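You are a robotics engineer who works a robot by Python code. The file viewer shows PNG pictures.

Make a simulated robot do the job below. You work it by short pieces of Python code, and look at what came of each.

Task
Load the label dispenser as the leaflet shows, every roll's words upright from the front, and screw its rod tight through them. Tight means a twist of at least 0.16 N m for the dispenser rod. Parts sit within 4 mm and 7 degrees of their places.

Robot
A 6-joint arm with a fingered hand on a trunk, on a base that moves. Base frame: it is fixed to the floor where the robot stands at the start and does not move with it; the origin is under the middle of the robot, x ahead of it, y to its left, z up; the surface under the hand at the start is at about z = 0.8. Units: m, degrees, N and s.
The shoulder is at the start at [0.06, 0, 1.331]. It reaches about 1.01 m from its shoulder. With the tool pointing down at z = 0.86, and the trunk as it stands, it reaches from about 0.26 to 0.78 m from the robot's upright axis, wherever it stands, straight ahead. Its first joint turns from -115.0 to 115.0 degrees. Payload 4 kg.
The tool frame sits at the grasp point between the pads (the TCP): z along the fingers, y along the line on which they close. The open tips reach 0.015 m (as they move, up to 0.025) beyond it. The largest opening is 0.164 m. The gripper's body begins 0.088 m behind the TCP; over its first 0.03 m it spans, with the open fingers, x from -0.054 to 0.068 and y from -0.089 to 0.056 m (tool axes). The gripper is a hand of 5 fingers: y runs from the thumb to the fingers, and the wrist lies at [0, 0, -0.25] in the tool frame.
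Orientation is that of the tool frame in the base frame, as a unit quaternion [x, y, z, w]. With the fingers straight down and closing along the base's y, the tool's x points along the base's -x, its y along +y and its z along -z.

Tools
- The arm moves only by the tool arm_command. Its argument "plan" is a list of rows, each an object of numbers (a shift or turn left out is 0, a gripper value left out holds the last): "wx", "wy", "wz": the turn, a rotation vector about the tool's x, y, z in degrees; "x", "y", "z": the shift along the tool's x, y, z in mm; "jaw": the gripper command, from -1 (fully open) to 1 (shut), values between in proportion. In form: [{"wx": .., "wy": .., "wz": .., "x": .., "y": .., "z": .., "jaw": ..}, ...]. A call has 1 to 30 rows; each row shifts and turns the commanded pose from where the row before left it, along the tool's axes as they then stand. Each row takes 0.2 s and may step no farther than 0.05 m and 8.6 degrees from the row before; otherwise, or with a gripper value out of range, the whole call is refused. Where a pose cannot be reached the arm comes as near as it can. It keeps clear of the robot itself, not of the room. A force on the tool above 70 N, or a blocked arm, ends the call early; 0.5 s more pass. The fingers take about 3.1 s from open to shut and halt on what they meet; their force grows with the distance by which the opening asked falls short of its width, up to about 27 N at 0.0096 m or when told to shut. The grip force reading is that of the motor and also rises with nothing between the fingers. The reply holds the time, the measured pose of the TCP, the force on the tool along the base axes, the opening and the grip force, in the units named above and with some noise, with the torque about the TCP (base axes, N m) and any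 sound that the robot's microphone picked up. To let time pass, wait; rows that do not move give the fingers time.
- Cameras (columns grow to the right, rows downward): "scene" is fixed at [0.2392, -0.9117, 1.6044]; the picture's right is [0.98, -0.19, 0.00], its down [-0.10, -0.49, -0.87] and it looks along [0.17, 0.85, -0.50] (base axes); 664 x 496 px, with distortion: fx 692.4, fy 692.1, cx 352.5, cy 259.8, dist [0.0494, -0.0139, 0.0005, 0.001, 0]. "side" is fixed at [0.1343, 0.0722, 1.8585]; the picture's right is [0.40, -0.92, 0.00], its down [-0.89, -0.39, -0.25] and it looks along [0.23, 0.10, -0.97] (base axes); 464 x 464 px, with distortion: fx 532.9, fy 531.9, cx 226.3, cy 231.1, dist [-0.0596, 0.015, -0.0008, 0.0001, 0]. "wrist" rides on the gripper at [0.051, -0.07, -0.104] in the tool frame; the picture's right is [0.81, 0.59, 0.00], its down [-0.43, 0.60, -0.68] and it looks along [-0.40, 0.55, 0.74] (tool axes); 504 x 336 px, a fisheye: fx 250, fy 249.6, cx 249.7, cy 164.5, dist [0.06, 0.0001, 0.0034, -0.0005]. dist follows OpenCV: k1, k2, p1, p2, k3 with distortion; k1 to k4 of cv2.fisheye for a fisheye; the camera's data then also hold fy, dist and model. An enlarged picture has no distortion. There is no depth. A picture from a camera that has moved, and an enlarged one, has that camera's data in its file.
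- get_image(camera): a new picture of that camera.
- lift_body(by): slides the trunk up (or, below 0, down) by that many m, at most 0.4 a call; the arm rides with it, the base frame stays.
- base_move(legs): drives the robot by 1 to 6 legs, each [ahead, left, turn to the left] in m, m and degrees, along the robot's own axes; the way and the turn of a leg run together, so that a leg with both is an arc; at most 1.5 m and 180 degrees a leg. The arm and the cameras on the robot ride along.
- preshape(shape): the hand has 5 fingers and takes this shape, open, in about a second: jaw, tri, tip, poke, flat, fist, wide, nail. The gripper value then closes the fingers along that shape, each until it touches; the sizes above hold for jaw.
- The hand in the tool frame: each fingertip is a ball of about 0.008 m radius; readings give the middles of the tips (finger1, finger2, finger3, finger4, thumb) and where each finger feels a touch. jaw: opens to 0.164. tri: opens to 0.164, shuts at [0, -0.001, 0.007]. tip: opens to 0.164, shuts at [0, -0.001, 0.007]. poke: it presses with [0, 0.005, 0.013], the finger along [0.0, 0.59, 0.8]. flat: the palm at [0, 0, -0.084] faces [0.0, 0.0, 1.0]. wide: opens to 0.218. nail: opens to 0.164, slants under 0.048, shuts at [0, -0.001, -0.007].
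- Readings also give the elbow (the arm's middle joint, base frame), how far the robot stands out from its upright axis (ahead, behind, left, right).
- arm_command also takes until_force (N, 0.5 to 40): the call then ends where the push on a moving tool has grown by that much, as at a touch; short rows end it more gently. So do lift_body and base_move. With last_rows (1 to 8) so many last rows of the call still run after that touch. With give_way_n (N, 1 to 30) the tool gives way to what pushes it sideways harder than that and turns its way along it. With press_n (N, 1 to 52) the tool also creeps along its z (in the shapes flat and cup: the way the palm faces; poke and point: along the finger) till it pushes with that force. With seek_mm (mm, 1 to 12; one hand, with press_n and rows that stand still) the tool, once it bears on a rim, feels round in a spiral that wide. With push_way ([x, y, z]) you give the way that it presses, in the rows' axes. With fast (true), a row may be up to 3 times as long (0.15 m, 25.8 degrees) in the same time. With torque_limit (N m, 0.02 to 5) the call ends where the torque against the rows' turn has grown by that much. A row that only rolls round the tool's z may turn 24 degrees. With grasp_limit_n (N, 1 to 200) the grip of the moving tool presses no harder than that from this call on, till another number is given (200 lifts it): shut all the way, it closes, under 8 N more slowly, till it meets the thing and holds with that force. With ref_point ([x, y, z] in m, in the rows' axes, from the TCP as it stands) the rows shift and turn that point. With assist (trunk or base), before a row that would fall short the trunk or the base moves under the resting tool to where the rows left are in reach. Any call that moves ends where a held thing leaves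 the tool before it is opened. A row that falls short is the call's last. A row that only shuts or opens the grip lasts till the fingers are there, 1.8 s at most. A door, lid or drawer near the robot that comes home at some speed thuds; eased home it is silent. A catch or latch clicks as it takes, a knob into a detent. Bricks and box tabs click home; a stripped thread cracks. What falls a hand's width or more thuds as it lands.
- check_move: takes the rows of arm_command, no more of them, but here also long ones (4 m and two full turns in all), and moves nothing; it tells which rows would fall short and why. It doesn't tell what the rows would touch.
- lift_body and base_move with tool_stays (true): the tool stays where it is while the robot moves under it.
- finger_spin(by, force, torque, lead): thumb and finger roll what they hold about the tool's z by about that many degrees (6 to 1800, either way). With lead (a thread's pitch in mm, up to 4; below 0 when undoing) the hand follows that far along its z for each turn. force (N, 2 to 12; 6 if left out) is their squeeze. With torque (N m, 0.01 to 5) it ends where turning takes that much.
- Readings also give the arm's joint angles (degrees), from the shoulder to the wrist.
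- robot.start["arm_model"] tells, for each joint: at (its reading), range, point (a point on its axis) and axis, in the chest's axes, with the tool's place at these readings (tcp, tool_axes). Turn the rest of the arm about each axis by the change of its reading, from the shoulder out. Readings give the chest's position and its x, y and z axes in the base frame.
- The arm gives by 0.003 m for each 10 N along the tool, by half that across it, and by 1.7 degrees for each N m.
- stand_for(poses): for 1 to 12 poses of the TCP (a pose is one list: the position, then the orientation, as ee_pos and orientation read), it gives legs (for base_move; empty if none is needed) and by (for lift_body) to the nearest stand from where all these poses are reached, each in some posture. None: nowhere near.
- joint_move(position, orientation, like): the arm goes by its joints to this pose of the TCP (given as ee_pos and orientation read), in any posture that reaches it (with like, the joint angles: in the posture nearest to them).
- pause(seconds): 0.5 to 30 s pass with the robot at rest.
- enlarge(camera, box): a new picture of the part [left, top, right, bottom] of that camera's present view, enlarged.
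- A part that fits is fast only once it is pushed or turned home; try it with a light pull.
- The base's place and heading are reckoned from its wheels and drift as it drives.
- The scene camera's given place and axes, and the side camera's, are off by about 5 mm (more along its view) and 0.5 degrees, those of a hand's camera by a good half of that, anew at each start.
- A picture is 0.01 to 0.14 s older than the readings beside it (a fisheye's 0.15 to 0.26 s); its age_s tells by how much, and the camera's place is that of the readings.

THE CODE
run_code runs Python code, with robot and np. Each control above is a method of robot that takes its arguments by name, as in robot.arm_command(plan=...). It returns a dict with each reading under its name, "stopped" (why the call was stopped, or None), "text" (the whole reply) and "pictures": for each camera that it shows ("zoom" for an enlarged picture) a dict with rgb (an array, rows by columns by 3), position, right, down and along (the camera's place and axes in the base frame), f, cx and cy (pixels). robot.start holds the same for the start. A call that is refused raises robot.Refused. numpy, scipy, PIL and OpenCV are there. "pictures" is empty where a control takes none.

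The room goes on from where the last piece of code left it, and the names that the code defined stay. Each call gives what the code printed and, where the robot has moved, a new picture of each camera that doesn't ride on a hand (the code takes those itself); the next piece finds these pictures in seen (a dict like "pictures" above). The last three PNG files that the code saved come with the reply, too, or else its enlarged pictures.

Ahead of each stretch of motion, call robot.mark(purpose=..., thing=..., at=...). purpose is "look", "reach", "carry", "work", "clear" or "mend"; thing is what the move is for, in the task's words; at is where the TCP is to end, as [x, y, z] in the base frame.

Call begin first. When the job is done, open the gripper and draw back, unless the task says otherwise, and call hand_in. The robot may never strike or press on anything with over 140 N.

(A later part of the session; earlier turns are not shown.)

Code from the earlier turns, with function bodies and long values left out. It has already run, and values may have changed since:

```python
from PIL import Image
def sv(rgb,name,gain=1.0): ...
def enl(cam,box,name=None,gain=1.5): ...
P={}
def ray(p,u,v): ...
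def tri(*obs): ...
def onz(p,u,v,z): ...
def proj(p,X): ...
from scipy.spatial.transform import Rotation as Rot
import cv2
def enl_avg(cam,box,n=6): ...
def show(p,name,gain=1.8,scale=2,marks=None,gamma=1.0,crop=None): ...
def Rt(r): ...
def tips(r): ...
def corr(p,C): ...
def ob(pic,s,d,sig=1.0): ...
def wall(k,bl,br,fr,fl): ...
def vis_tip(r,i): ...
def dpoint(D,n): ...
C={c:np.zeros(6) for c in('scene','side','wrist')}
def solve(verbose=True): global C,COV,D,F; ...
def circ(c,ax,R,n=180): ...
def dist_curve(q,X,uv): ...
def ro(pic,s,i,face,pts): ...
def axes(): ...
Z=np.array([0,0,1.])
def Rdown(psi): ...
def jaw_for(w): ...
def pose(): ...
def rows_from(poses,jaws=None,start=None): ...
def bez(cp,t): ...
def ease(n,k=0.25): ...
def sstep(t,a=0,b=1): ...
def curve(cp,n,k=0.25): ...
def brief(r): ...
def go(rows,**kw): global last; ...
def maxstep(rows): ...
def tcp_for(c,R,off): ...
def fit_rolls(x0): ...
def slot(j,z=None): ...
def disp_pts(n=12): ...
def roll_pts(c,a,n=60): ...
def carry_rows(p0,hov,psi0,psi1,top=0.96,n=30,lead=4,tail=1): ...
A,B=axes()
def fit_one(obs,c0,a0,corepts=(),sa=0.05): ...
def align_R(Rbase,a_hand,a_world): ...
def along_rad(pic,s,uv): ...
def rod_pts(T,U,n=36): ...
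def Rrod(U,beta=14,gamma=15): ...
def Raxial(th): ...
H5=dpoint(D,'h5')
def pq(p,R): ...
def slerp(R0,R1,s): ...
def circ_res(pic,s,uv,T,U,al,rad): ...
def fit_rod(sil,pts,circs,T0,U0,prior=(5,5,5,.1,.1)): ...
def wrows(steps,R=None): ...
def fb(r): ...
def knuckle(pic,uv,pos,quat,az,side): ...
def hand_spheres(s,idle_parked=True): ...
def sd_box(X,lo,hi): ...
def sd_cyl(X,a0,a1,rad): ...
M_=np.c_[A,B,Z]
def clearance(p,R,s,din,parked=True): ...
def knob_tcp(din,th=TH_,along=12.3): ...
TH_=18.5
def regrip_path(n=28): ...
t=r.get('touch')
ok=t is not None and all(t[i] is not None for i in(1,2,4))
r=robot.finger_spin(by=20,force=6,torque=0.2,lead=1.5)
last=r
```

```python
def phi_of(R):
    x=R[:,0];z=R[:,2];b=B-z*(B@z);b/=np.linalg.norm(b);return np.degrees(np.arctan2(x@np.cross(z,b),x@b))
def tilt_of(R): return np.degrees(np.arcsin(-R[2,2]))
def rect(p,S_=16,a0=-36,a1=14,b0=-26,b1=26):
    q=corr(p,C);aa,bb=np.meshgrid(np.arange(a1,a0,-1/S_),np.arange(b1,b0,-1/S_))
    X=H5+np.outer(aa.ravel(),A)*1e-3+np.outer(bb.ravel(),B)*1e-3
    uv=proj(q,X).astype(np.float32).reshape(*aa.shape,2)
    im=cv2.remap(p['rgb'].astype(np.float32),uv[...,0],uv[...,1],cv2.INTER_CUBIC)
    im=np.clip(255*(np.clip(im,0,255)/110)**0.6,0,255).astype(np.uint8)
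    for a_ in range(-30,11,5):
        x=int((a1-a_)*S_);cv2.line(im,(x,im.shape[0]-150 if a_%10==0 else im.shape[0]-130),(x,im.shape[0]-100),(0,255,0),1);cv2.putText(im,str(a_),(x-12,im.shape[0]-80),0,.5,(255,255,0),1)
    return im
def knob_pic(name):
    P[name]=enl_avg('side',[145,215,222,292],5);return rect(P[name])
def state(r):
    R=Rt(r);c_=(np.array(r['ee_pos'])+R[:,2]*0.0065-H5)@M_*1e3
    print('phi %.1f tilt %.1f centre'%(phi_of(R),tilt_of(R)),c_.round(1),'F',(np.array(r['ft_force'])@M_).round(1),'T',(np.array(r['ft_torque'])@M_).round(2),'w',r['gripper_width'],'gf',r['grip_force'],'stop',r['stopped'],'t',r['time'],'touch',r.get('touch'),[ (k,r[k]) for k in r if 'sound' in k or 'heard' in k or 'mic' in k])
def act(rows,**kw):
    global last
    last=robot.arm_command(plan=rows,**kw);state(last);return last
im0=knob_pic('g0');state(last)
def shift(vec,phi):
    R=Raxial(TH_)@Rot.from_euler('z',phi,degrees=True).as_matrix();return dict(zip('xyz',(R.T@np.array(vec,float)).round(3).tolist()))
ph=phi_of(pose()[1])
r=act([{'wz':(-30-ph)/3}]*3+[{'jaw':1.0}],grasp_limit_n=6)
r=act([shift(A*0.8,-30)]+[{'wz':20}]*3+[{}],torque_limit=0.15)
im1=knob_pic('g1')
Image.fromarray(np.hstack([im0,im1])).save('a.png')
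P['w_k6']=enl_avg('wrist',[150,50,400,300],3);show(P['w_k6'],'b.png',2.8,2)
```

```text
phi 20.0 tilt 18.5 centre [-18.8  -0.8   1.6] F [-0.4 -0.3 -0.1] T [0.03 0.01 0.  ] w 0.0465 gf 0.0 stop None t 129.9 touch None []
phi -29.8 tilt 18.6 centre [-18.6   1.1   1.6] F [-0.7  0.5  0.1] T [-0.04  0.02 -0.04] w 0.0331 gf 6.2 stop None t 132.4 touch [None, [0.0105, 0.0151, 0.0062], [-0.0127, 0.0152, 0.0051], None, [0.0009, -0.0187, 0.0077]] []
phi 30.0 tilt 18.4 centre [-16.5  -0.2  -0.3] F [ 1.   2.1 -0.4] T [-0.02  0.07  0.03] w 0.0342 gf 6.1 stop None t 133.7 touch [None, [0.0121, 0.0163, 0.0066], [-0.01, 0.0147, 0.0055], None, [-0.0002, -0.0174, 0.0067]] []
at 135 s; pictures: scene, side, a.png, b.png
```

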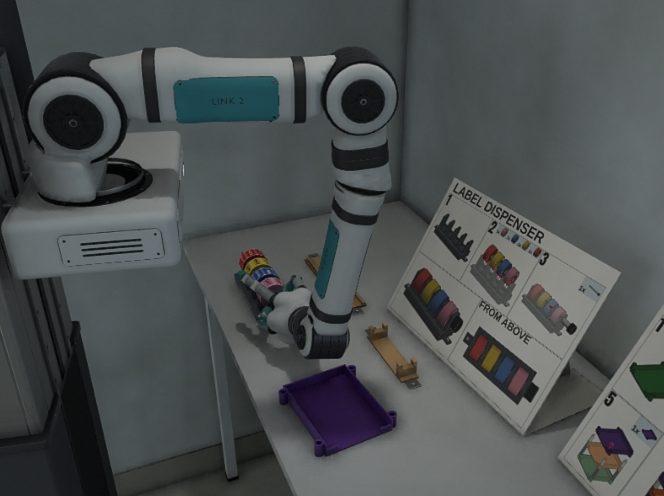

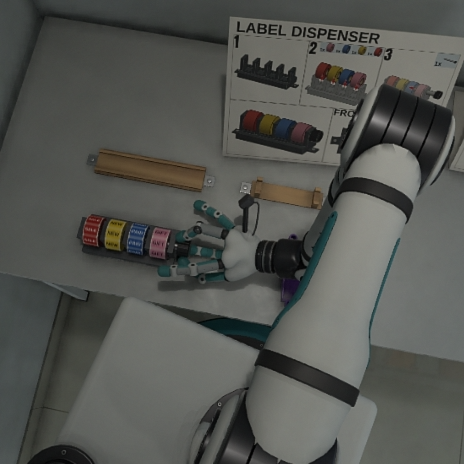

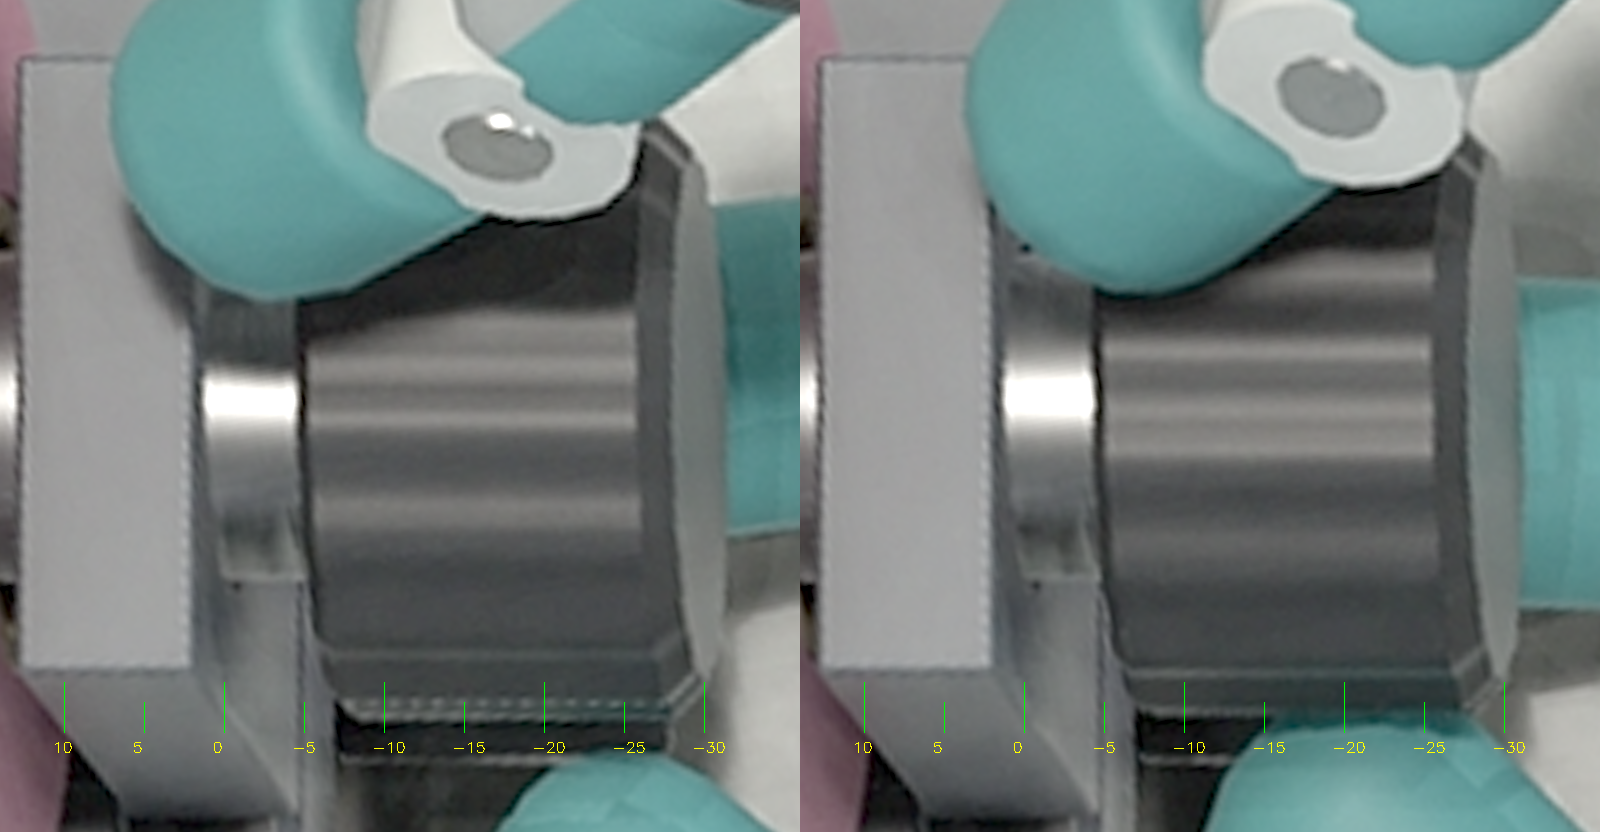

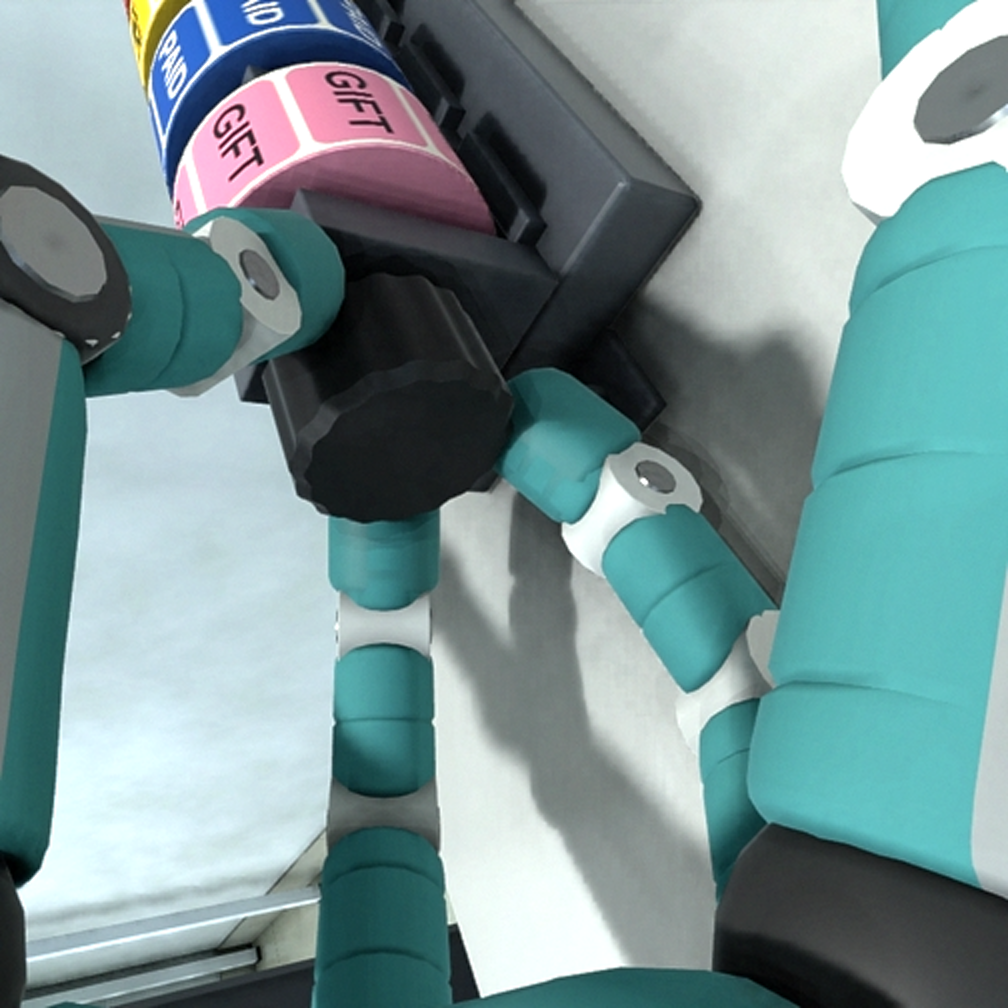

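```python
def edge_a(name):
    # place of the knob's outer chamfer edge along the axis, from the side view
    q=corr(P[name],C);aa=np.arange(-16,-34,-0.05);bb=np.arange(-6,1.01,0.5)
    Aa,Bb=np.meshgrid(aa,bb);Zz=np.sqrt(17.8**2-Bb**2)
    X=H5+np.outer(Aa.ravel(),A)*1e-3+np.outer(Bb.ravel(),B)*1e-3+np.outer(Zz.ravel(),Z)*1e-3
    uv=proj(q,X).astype(np.float32).reshape(*Aa.shape,2)
    g_=cv2.remap(P[name]['rgb'].mean(2).astype(np.float32),uv[...,0],uv[...,1],cv2.INTER_CUBIC).mean(0)
    from scipy.ndimage import gaussian_filter1d
    d=gaussian_filter1d(g_,4,order=1);return round(float(aa[np.argmin(d)]),2)
print(edge_a('g0'),edge_a('g1'))
TH_=20.0;OPEN=jaw_for(0.045)
def first_row(dv,dphi,dtilt=0.0):
    p,R=pose();c_=p+R[:,2]*0.0065+np.array(dv)*1e-3
    R1=Rot.from_rotvec(-B*np.radians(dtilt)).as_matrix()@R@Rot.from_euler('z',dphi,degrees=True).as_matrix()
    return rows_from([(c_-R1[:,2]*0.0065,R1)])[0]
def strokes(n,amp,dv,dtilt=0.0):
    ph=phi_of(pose()[1]);back=ph+amp-8;rows=[{'jaw':OPEN},first_row(dv,-8,dtilt)]+[{'wz':-back*f} for f in(.34,.35,.31)]
    fw=[{'wz':2*amp*f} for f in(.22,.31,.31,.16)];rows+=[{'jaw':1.0}]+fw
    for i in range(n-1): rows+=[{'jaw':OPEN}]+[{'wz':-w['wz']} for w in fw]+[{'jaw':1.0}]+fw
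    return rows
rows=strokes(2,38,Z*0.3,1.5);print(rows[1],maxstep(rows))
r=act(rows)
im=knob_pic('g2');print(edge_a('g2'));Image.fromarray(np.hstack([im1,im])).save('a.png')
```

```text
-27.7 -27.45
{'x': -0.228, 'y': -0.394, 'z': -0.092, 'wx': -1.349, 'wy': 0.659, 'wz': -7.997} (np.float64(0.4644179152444488), np.float64(23.56))
phi 38.3 tilt 19.9 centre [-15.3   0.6   0.8] F [ 0.9  1.1 -0.3] T [-0.05  0.02  0.07] w 0.0326 gf 5.2 stop None t 143.0 touch [None, [0.012, 0.0158, 0.0054], [-0.0098, 0.0144, 0.0061], None, [0.0004, -0.018, 0.0087]] []
-26.85
at 143 s; pictures: scene, side, a.png
```

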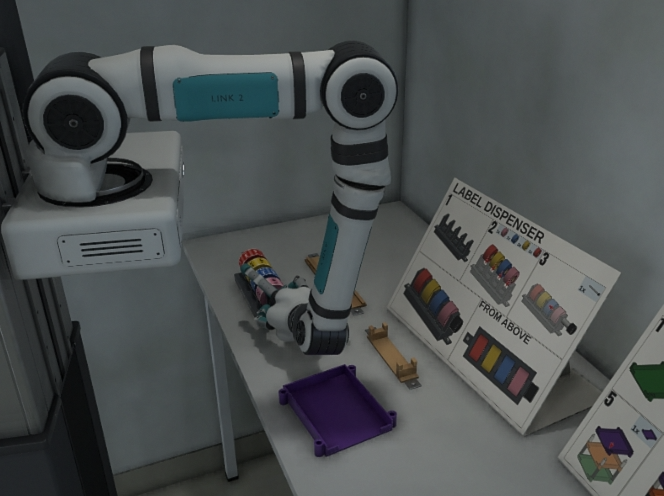

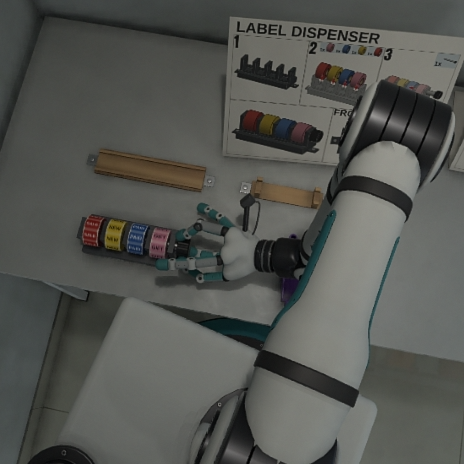

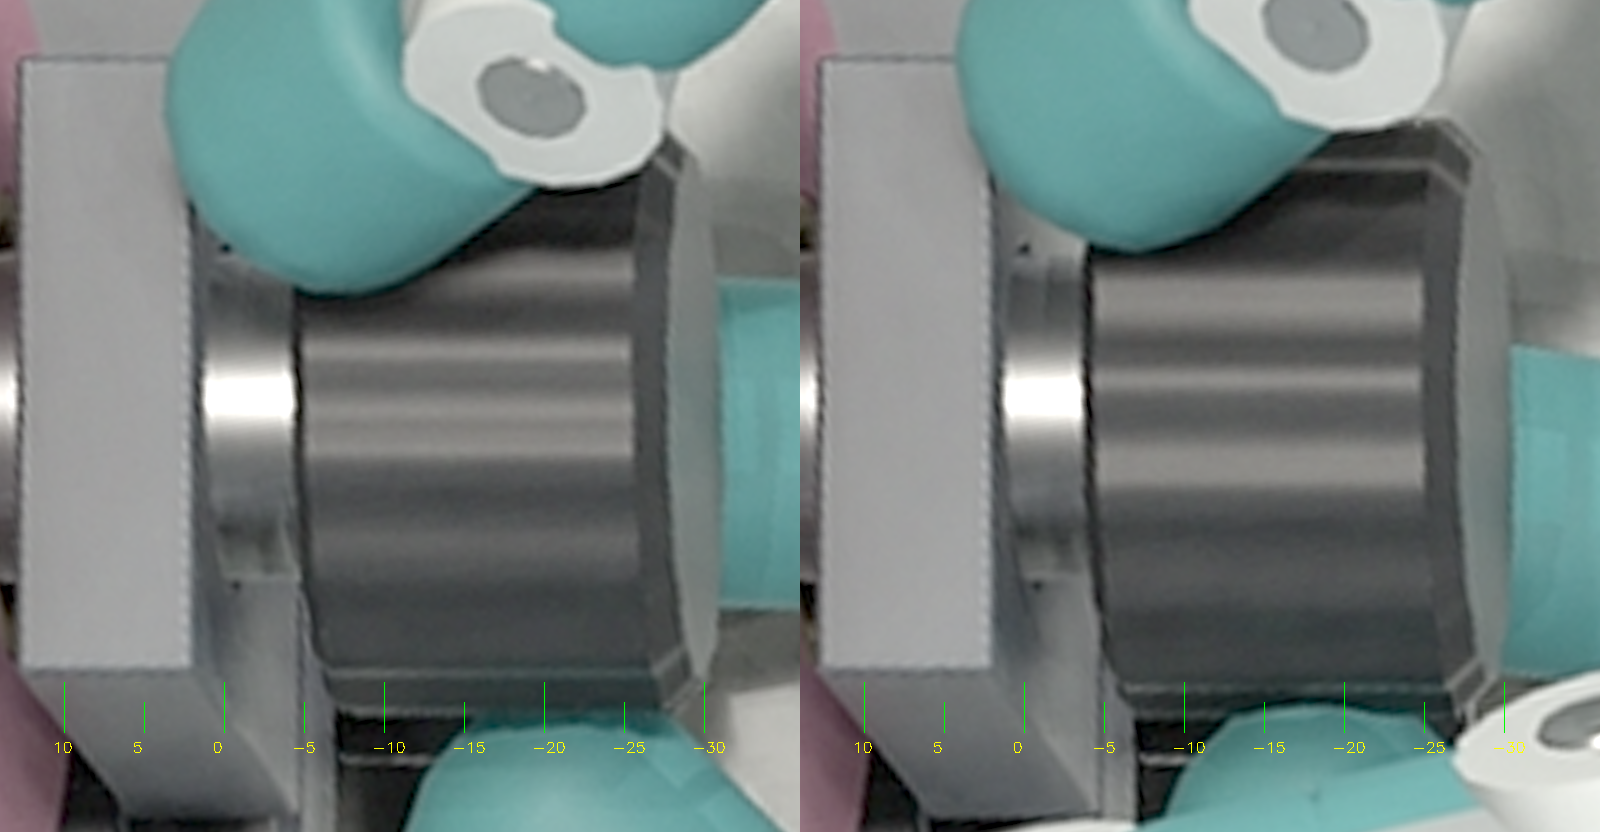

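```python
HOME=-21.0
gap=HOME-edge_a('g2');k=3
while gap>2.9:
    p,R=pose();c_=(p+R[:,2]*0.0065-H5)@M_*1e3
    dA=float(np.clip(-(gap-0.5+11.8)-c_[0],0,1.0))
    r=act(strokes(3,38,A*dA))
    im=knob_pic(f'g{k}');new=HOME-edge_a(f'g{k}');print('gap',round(new,2),'dA',round(dA,2));k+=1
    adv=gap-new;gap=new
    if r['stopped'] or adv<0.6 or np.abs(r['ft_force']).max()>5: break
Image.fromarray(np.hstack([im1,im])).save('a.png')
P['w_k7']=enl_avg('wrist',[150,50,400,300],3);show(P['w_k7'],'b.png',2.8,2)
```

```text
phi 37.7 tilt 20.0 centre [-15.7   0.5   0.8] F [0.5 1.  0.2] T [-0.03  0.1   0.02] w 0.0339 gf 4.6 stop None t 158.2 touch [None, [0.0137, 0.0164, 0.0061], [-0.0099, 0.0149, 0.006], None, [0.0002, -0.0185, 0.008]] []
gap 4.9 dA 0.0
phi 38.2 tilt 19.9 centre [-15.4   0.9   1.1] F [1.5 3.  0.3] T [-0.03  0.06  0.03] w 0.0359 gf 5.7 stop None t 170.6 touch [None, [0.0138, 0.016, 0.0055], [-0.0097, 0.015, 0.0048], None, [-0.0001, -0.0167, 0.007]] []
gap 4.0 dA 0.0
phi 38.0 tilt 19.6 centre [-15.5   0.4   1.1] F [ 2.5  1.9 -0.3] T [-0.03  0.09  0.05] w 0.0318 gf 5.6 stop None t 182.5 touch [None, [0.0133, 0.016, 0.0062], [-0.0104, 0.0154, 0.0059], None, [0.0004, -0.0178, 0.0081]] []
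gap 3.05 dA 0.09
phi 37.8 tilt 19.9 centre [-15.2   0.8   0.9] F [1.8 1.9 0.3] T [-0.07  0.04  0.03] w 0.0318 gf 5.7 stop None t 195.4 touch [None, [0.0125, 0.0154, 0.006], [-0.0096, 0.0147, 0.0061], None, [-0.0002, -0.0178, 0.0079]] []
gap 2.1 dA 1.0
at 197 s; pictures: scene, side, a.png, b.png
```

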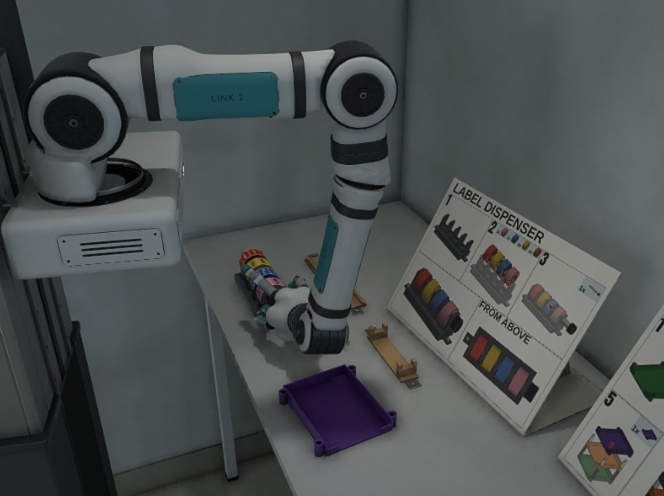

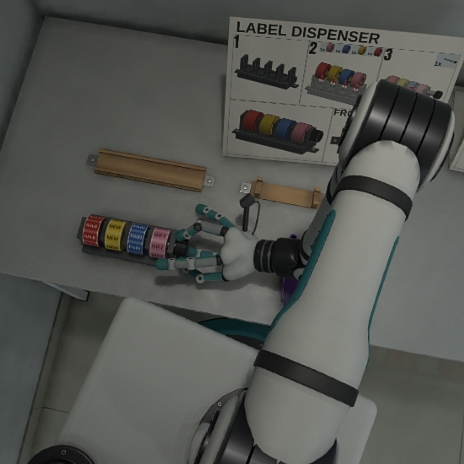

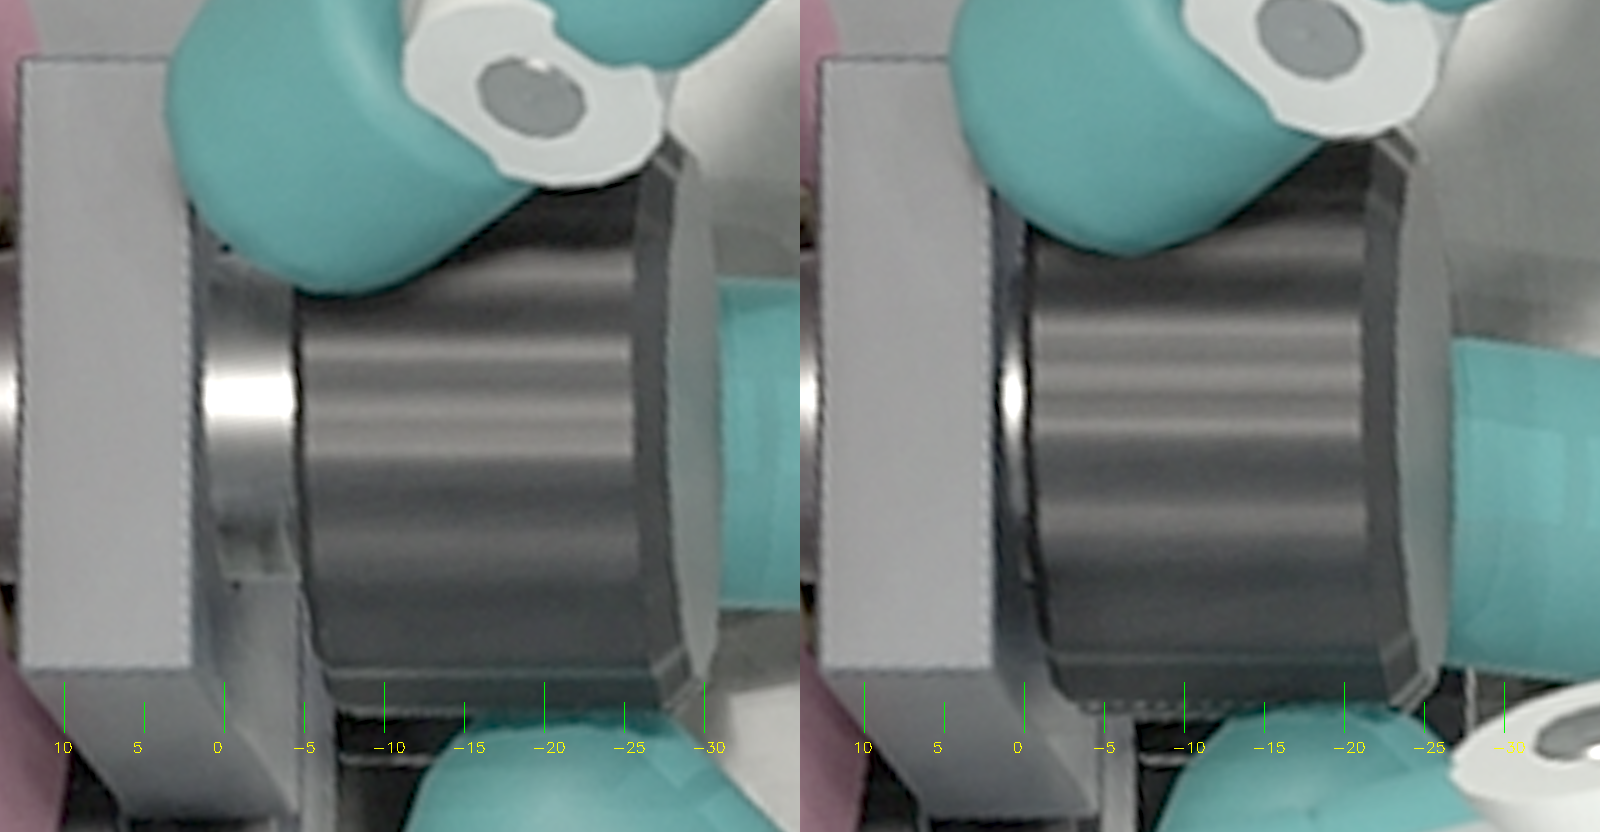

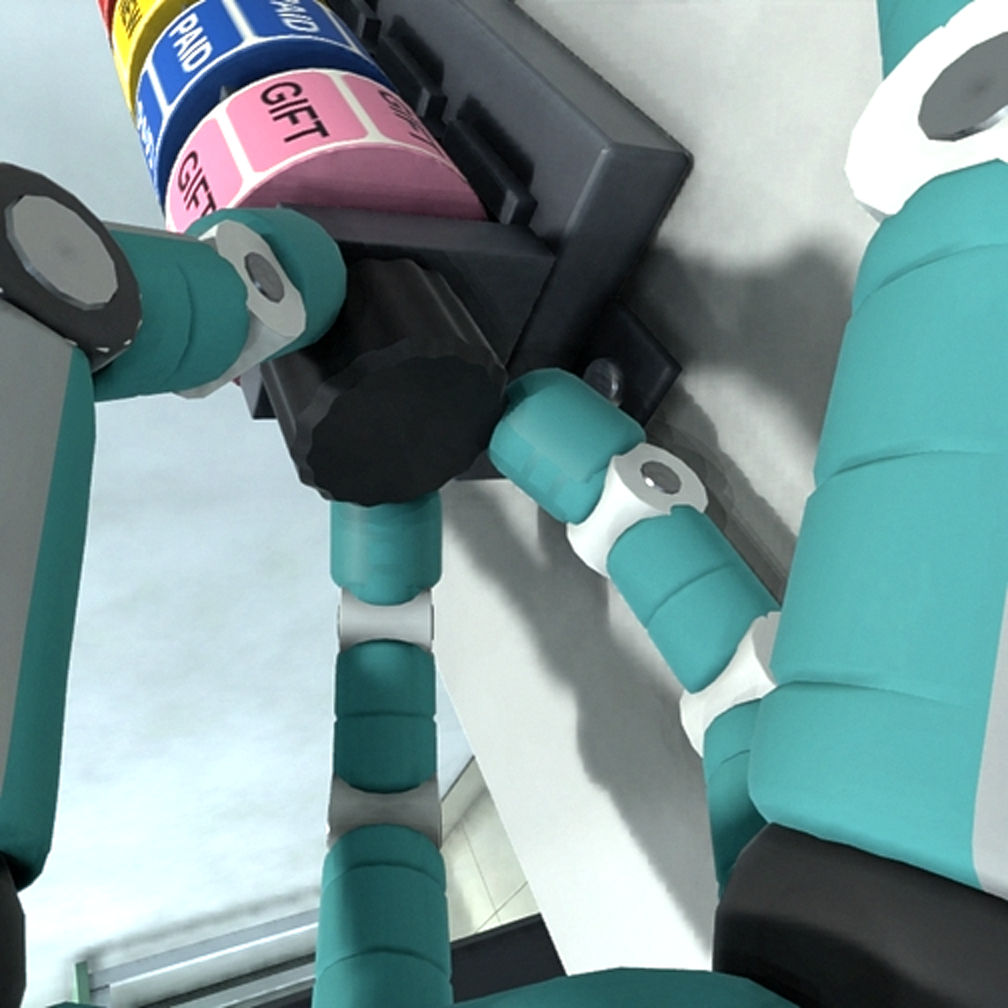

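```python
def centre(): 
    p,R=pose();return (p+R[:,2]*0.0065-H5)@M_*1e3
r=act(strokes(3,33,A*1.0))
im=knob_pic(f'g{k}');gap=HOME-edge_a(f'g{k}');k+=1;print('gap',round(gap,2))
for i in range(6):
    amp=31;dA=float(np.clip(-max(gap+12.2,13.0)-centre()[0],0,0.6))
    rows=strokes(1,amp,A*dA)
    r=act(rows[:6])
    r=act([{'wz':2*amp*f} for f in(.16,.22,.22,.22,.18)],torque_limit=0.13)
    im=knob_pic(f'g{k}');new=HOME-edge_a(f'g{k}');k+=1;print('gap',round(new,2),'dA',round(dA,2))
    adv=gap-new;gap=new
    if r['stopped'] or adv<0.1 or -np.array(r['ft_torque'])@A>0.12: break
Image.fromarray(np.hstack([im1,im])).save('a.png')
P['w_k7']=enl_avg('wrist',[150,50,400,300],3);show(P['w_k7'],'b.png',2.8,2)
```

```text
phi 33.0 tilt 19.9 centre [-13.3   0.2   2.6] F [1.2 0.7 1.1] T [-0.13  0.13  0.04] w 0.035 gf 6.2 stop None t 210.2 touch [None, [0.0128, 0.0168, 0.005], [-0.0115, 0.0162, 0.0054], None, [0.0023, -0.022, 0.0116]] []
gap 1.3
phi -30.9 tilt 20.0 centre [-13.7  -1.4   0.5] F [ 0.5  0.3 -0.6] T [-0.01 -0.    0.01] w 0.0339 gf 5.8 stop None t 214.5 touch [None, [0.0103, 0.0163, 0.006], [-0.0122, 0.0172, 0.0046], None, [-0.0004, -0.0191, 0.0084]] []
phi 31.3 tilt 20.1 centre [-14.   -1.2   0.5] F [ 0.2  1.8 -0.4] T [-0.03  0.1   0.04] w 0.0338 gf 5.9 stop None t 216.0 touch [None, [0.0118, 0.015, 0.0048], [-0.0108, 0.0163, 0.0057], None, [0.0, -0.0194, 0.01]] []
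gap 1.05 dA 0.0
phi -31.0 tilt 20.2 centre [-14.   -1.5   1. ] F [-1.5 -0.1  0.7] T [-0.   -0.03  0.02] w 0.0339 gf 4.5 stop None t 219.9 touch [None, [0.0107, 0.015, 0.0062], [-0.012, 0.0168, 0.0061], None, [-0.0001, -0.0183, 0.007]] []
phi 30.6 tilt 20.0 centre [-13.9   1.    1.8] F [-1.   2.8  0.2] T [-0.16  0.08  0.02] w 0.0343 gf 5.8 stop stopped in row 5: the torque grew by the amount asked; the commanded pose is now the measured one t 222.0 touch [None, [0.0138, 0.0161, 0.0051], [-0.0108, 0.0168, 0.0056], None, [0.0014, -0.0205, 0.0119]] []
gap 0.9 dA 0.6
at 222 s; pictures: scene, side, a.png, b.png
```

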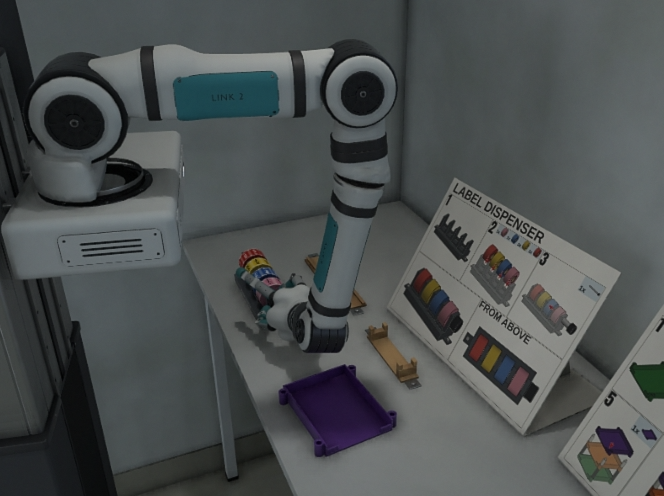

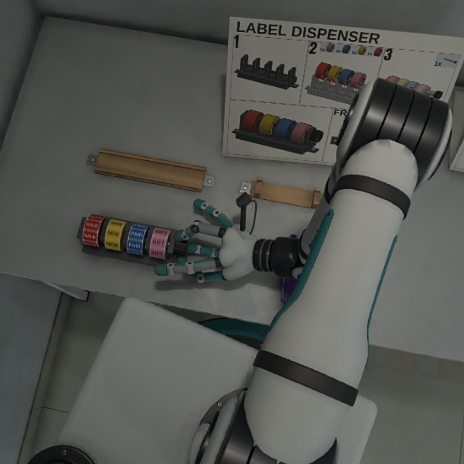

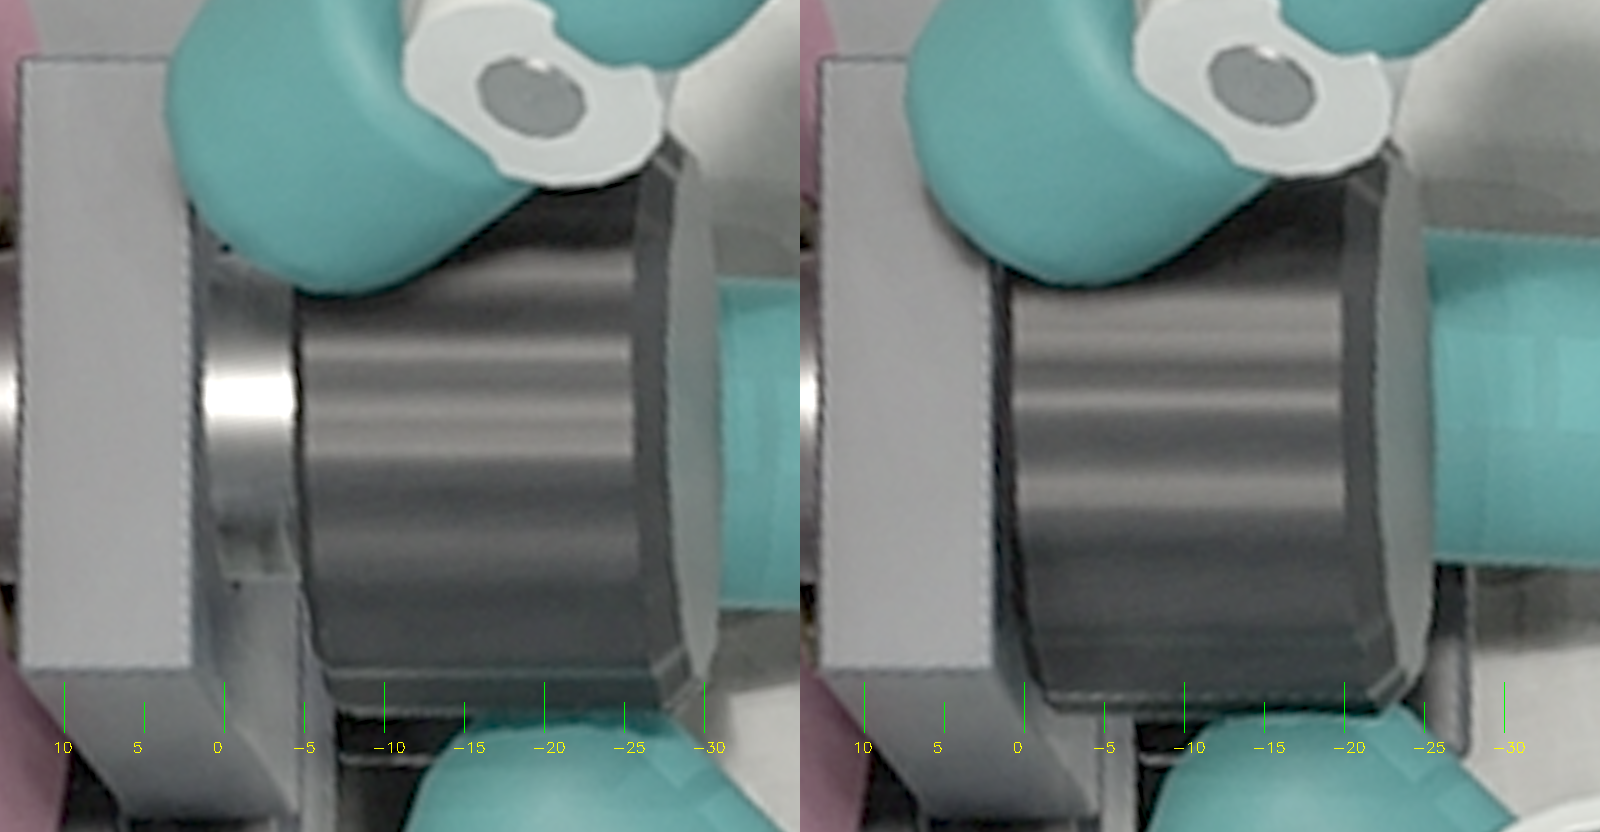

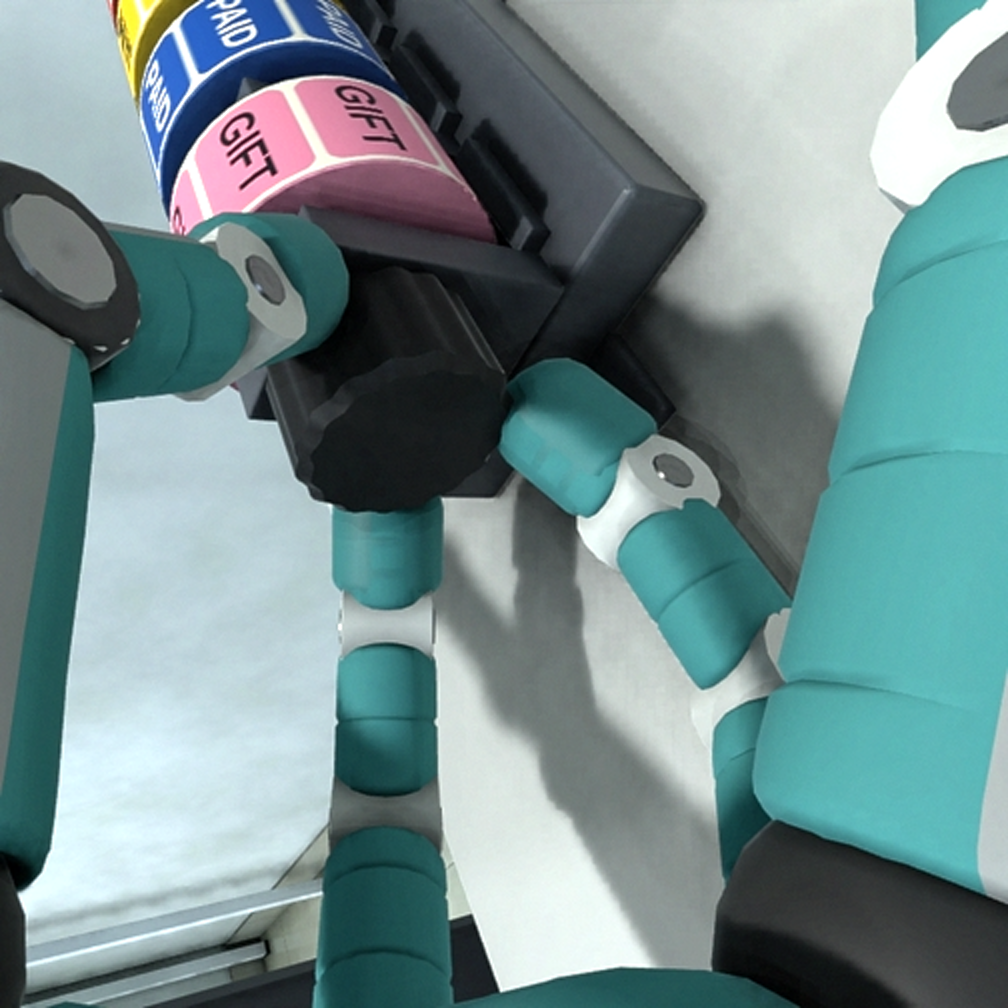

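```python
c_=centre();dv=A*(-14.8-c_[0])+B*(-0.2-c_[1])+Z*(1.0-c_[2])
rows=strokes(1,22,dv,-1.5)
r=act(rows[:6],grasp_limit_n=7)
for i in range(6):
    r=act([{'wz':44*f} for f in(.14,.19,.19,.19,.17,.12)],torque_limit=0.13)
    im=knob_pic(f'g{k}');new=HOME-edge_a(f'g{k}');k+=1;print('gap',round(new,2))
    adv=gap-new;gap=new
    if r['stopped'] or -np.array(r['ft_torque'])@A>0.12 or adv<0.04: break
    ph=phi_of(pose()[1]);r=act([{'jaw':OPEN}]+[{'wz':-(ph+22)*f} for f in(.35,.4,.25)]+[{'jaw':1.0}])
Image.fromarray(np.hstack([im1,im])).save('a.png')
P['w_k7']=enl_avg('wrist',[170,50,350,230],3);show(P['w_k7'],'b.png',2.8,2)
```

```text
phi -21.7 tilt 18.8 centre [-12.4  -0.5   1.5] F [ 1.4 -0.1  0.2] T [-0.01  0.06  0.  ] w 0.0342 gf 7.1 stop None t 225.7 touch [None, [0.0106, 0.0162, 0.0045], [-0.0119, 0.0155, 0.0057], None, [0.0004, -0.0184, 0.0082]] []
phi 2.9 tilt 18.4 centre [-12.2  -0.7   2.1] F [-1.2  1.8  0.2] T [-0.09  0.07  0.03] w 0.0343 gf 7.1 stop stopped in row 4: the torque grew by the amount asked; the commanded pose is now the measured one t 227.2 touch [None, [0.0118, 0.0158, 0.0044], [-0.0106, 0.0165, 0.0052], None, [-0.0003, -0.0181, 0.0068]] []
gap 6.65
at 227 s; pictures: scene, side, a.png, b.png
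```

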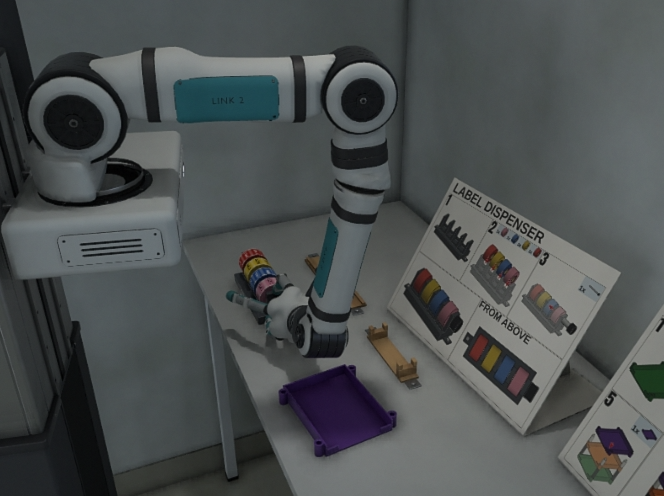

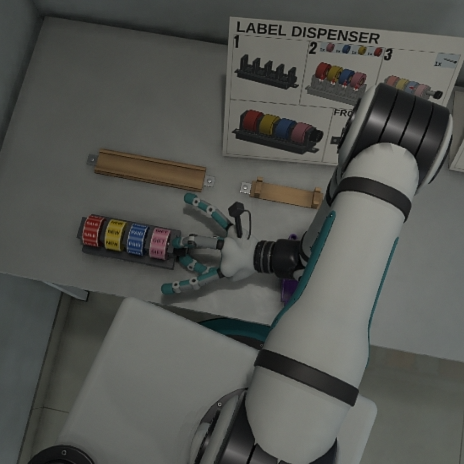

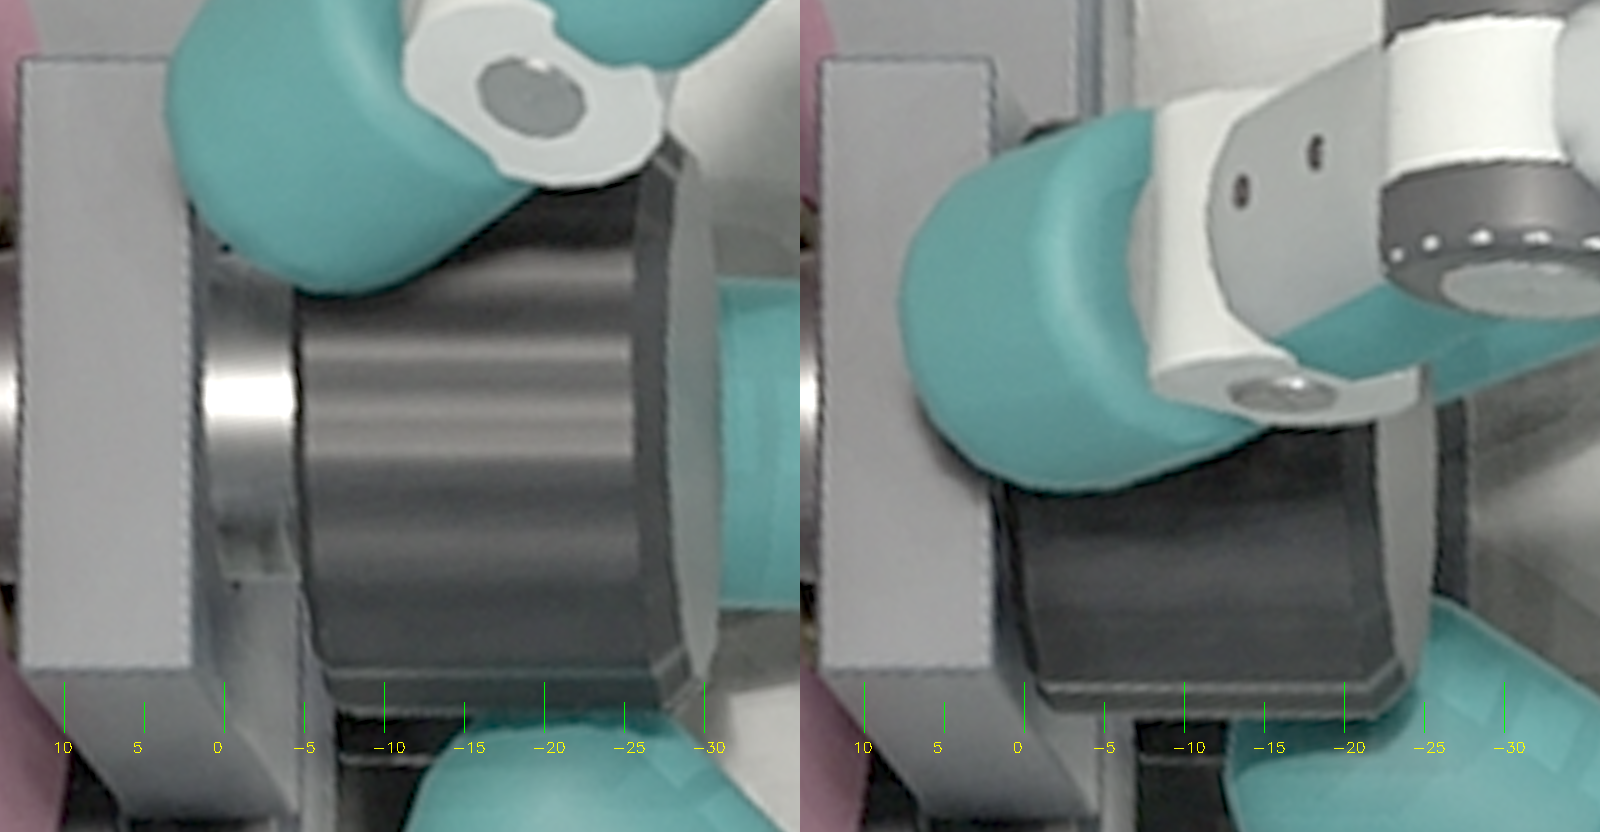

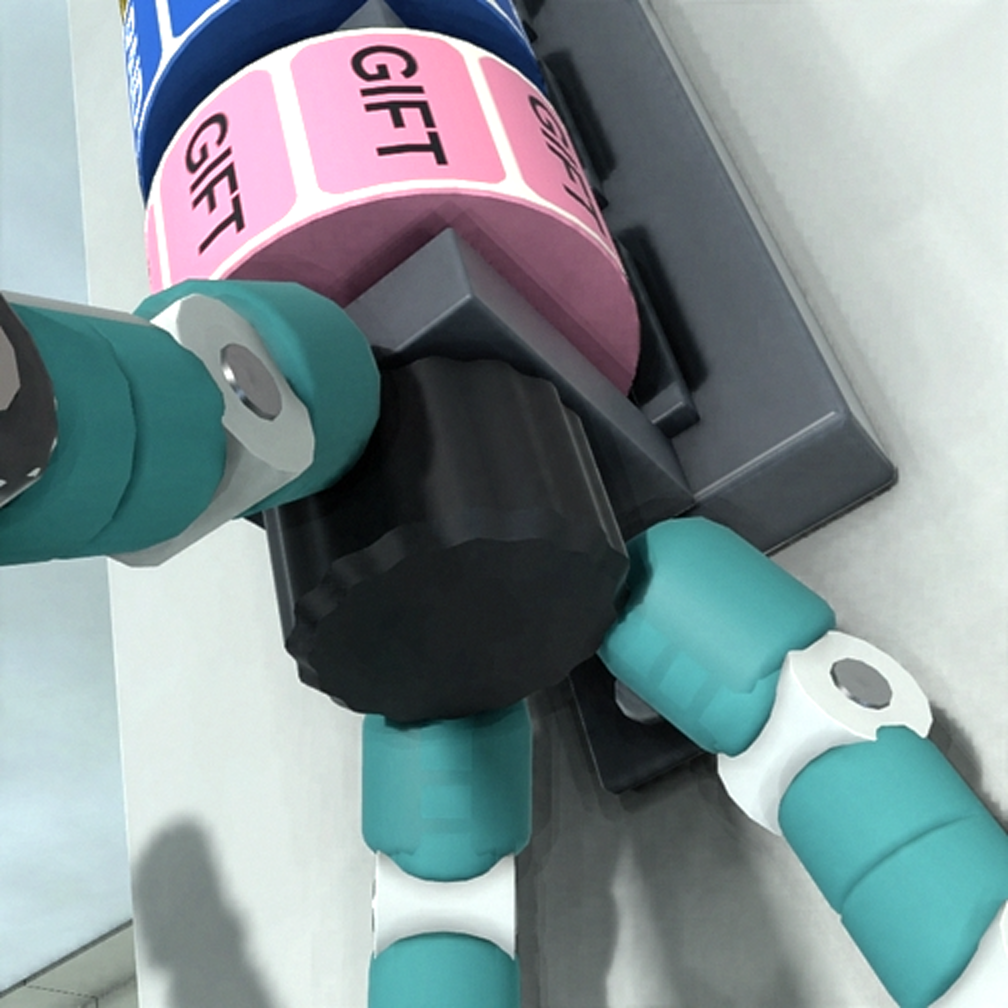

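```python
def cone_rows(angles):
    p,R=pose();c_=p+R[:,2]*0.0065;out=[]
    for a_ in np.cumsum(angles):
        Q=Rot.from_rotvec(A*np.radians(a_)).as_matrix();out.append((c_+Q@(p-c_),Q@R))
    return rows_from(out)
r=act([{},{}]+cone_rows([1.0]*9)+[{},{}],torque_limit=0.18,grasp_limit_n=13)
print(r['text'])
P['w_k8']=enl_avg('wrist',[170,50,350,230],3);show(P['w_k8'],'b.png',2.8,2)
Image.fromarray(np.hstack([im,knob_pic('gt1')])).save('a.png')
```

```text
phi 11.0 tilt 17.9 centre [-12.3  -0.5   1.6] F [ 1.6  2.9 -0.3] T [-0.27  0.17  0.04] w 0.0346 gf 13.6 stop None t 231.5 touch [None, [0.0116, 0.0164, 0.005], [-0.0116, 0.0158, 0.0048], None, [0.0001, -0.018, 0.0067]] []
time: 231.5
ee_pos: [0.3102, 0.2339, 0.8555]
orientation: [0.808, 0.026, -0.141, -0.571]
ft_force: [2.5, 2.2, -0.3]
mean force: [2.67, 2.8, -0.19]
ft_torque: [0.23, -0.23, 0.04]
gripper_width: 0.0346
grip_force: 13.6
shape: tip
fingertips: [[0.0891, -0.0298, 0.0043], [0.015, 0.0198, 0.0062], [-0.0146, 0.0208, 0.0059], [-0.0894, -0.0284, 0.005], [0.0, -0.023, 0.0061]]
touch: [-, [0.0116, 0.0164, 0.005], [-0.0116, 0.0158, 0.0048], -, [0.0001, -0.018, 0.0067]]
joint angles: [-0.4, 82.9, 0.0, 108.6, 78.7, 69.5, 0.1]
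elbow: [0.4159, 0.0013, 1.3366]
joints allow a turn about the tool's z of: [170.0, -170.0]
trunk travel left (down, up): [-0.859, 0.131]
robot x, y, heading: [-0.0009, -0.0027, -0.3]
stands out: [0.483, 0.308, 0.308, 0.308]
chest position: [0.0021, 0.0022, 1.3301]
chest axes: [[1.0, 0.0, -0.0019], [0.0, 1.0, -0.0013], [0.0019, 0.0013, 1.0]]
at 231 s; pictures: scene, side, b.png, a.png
```

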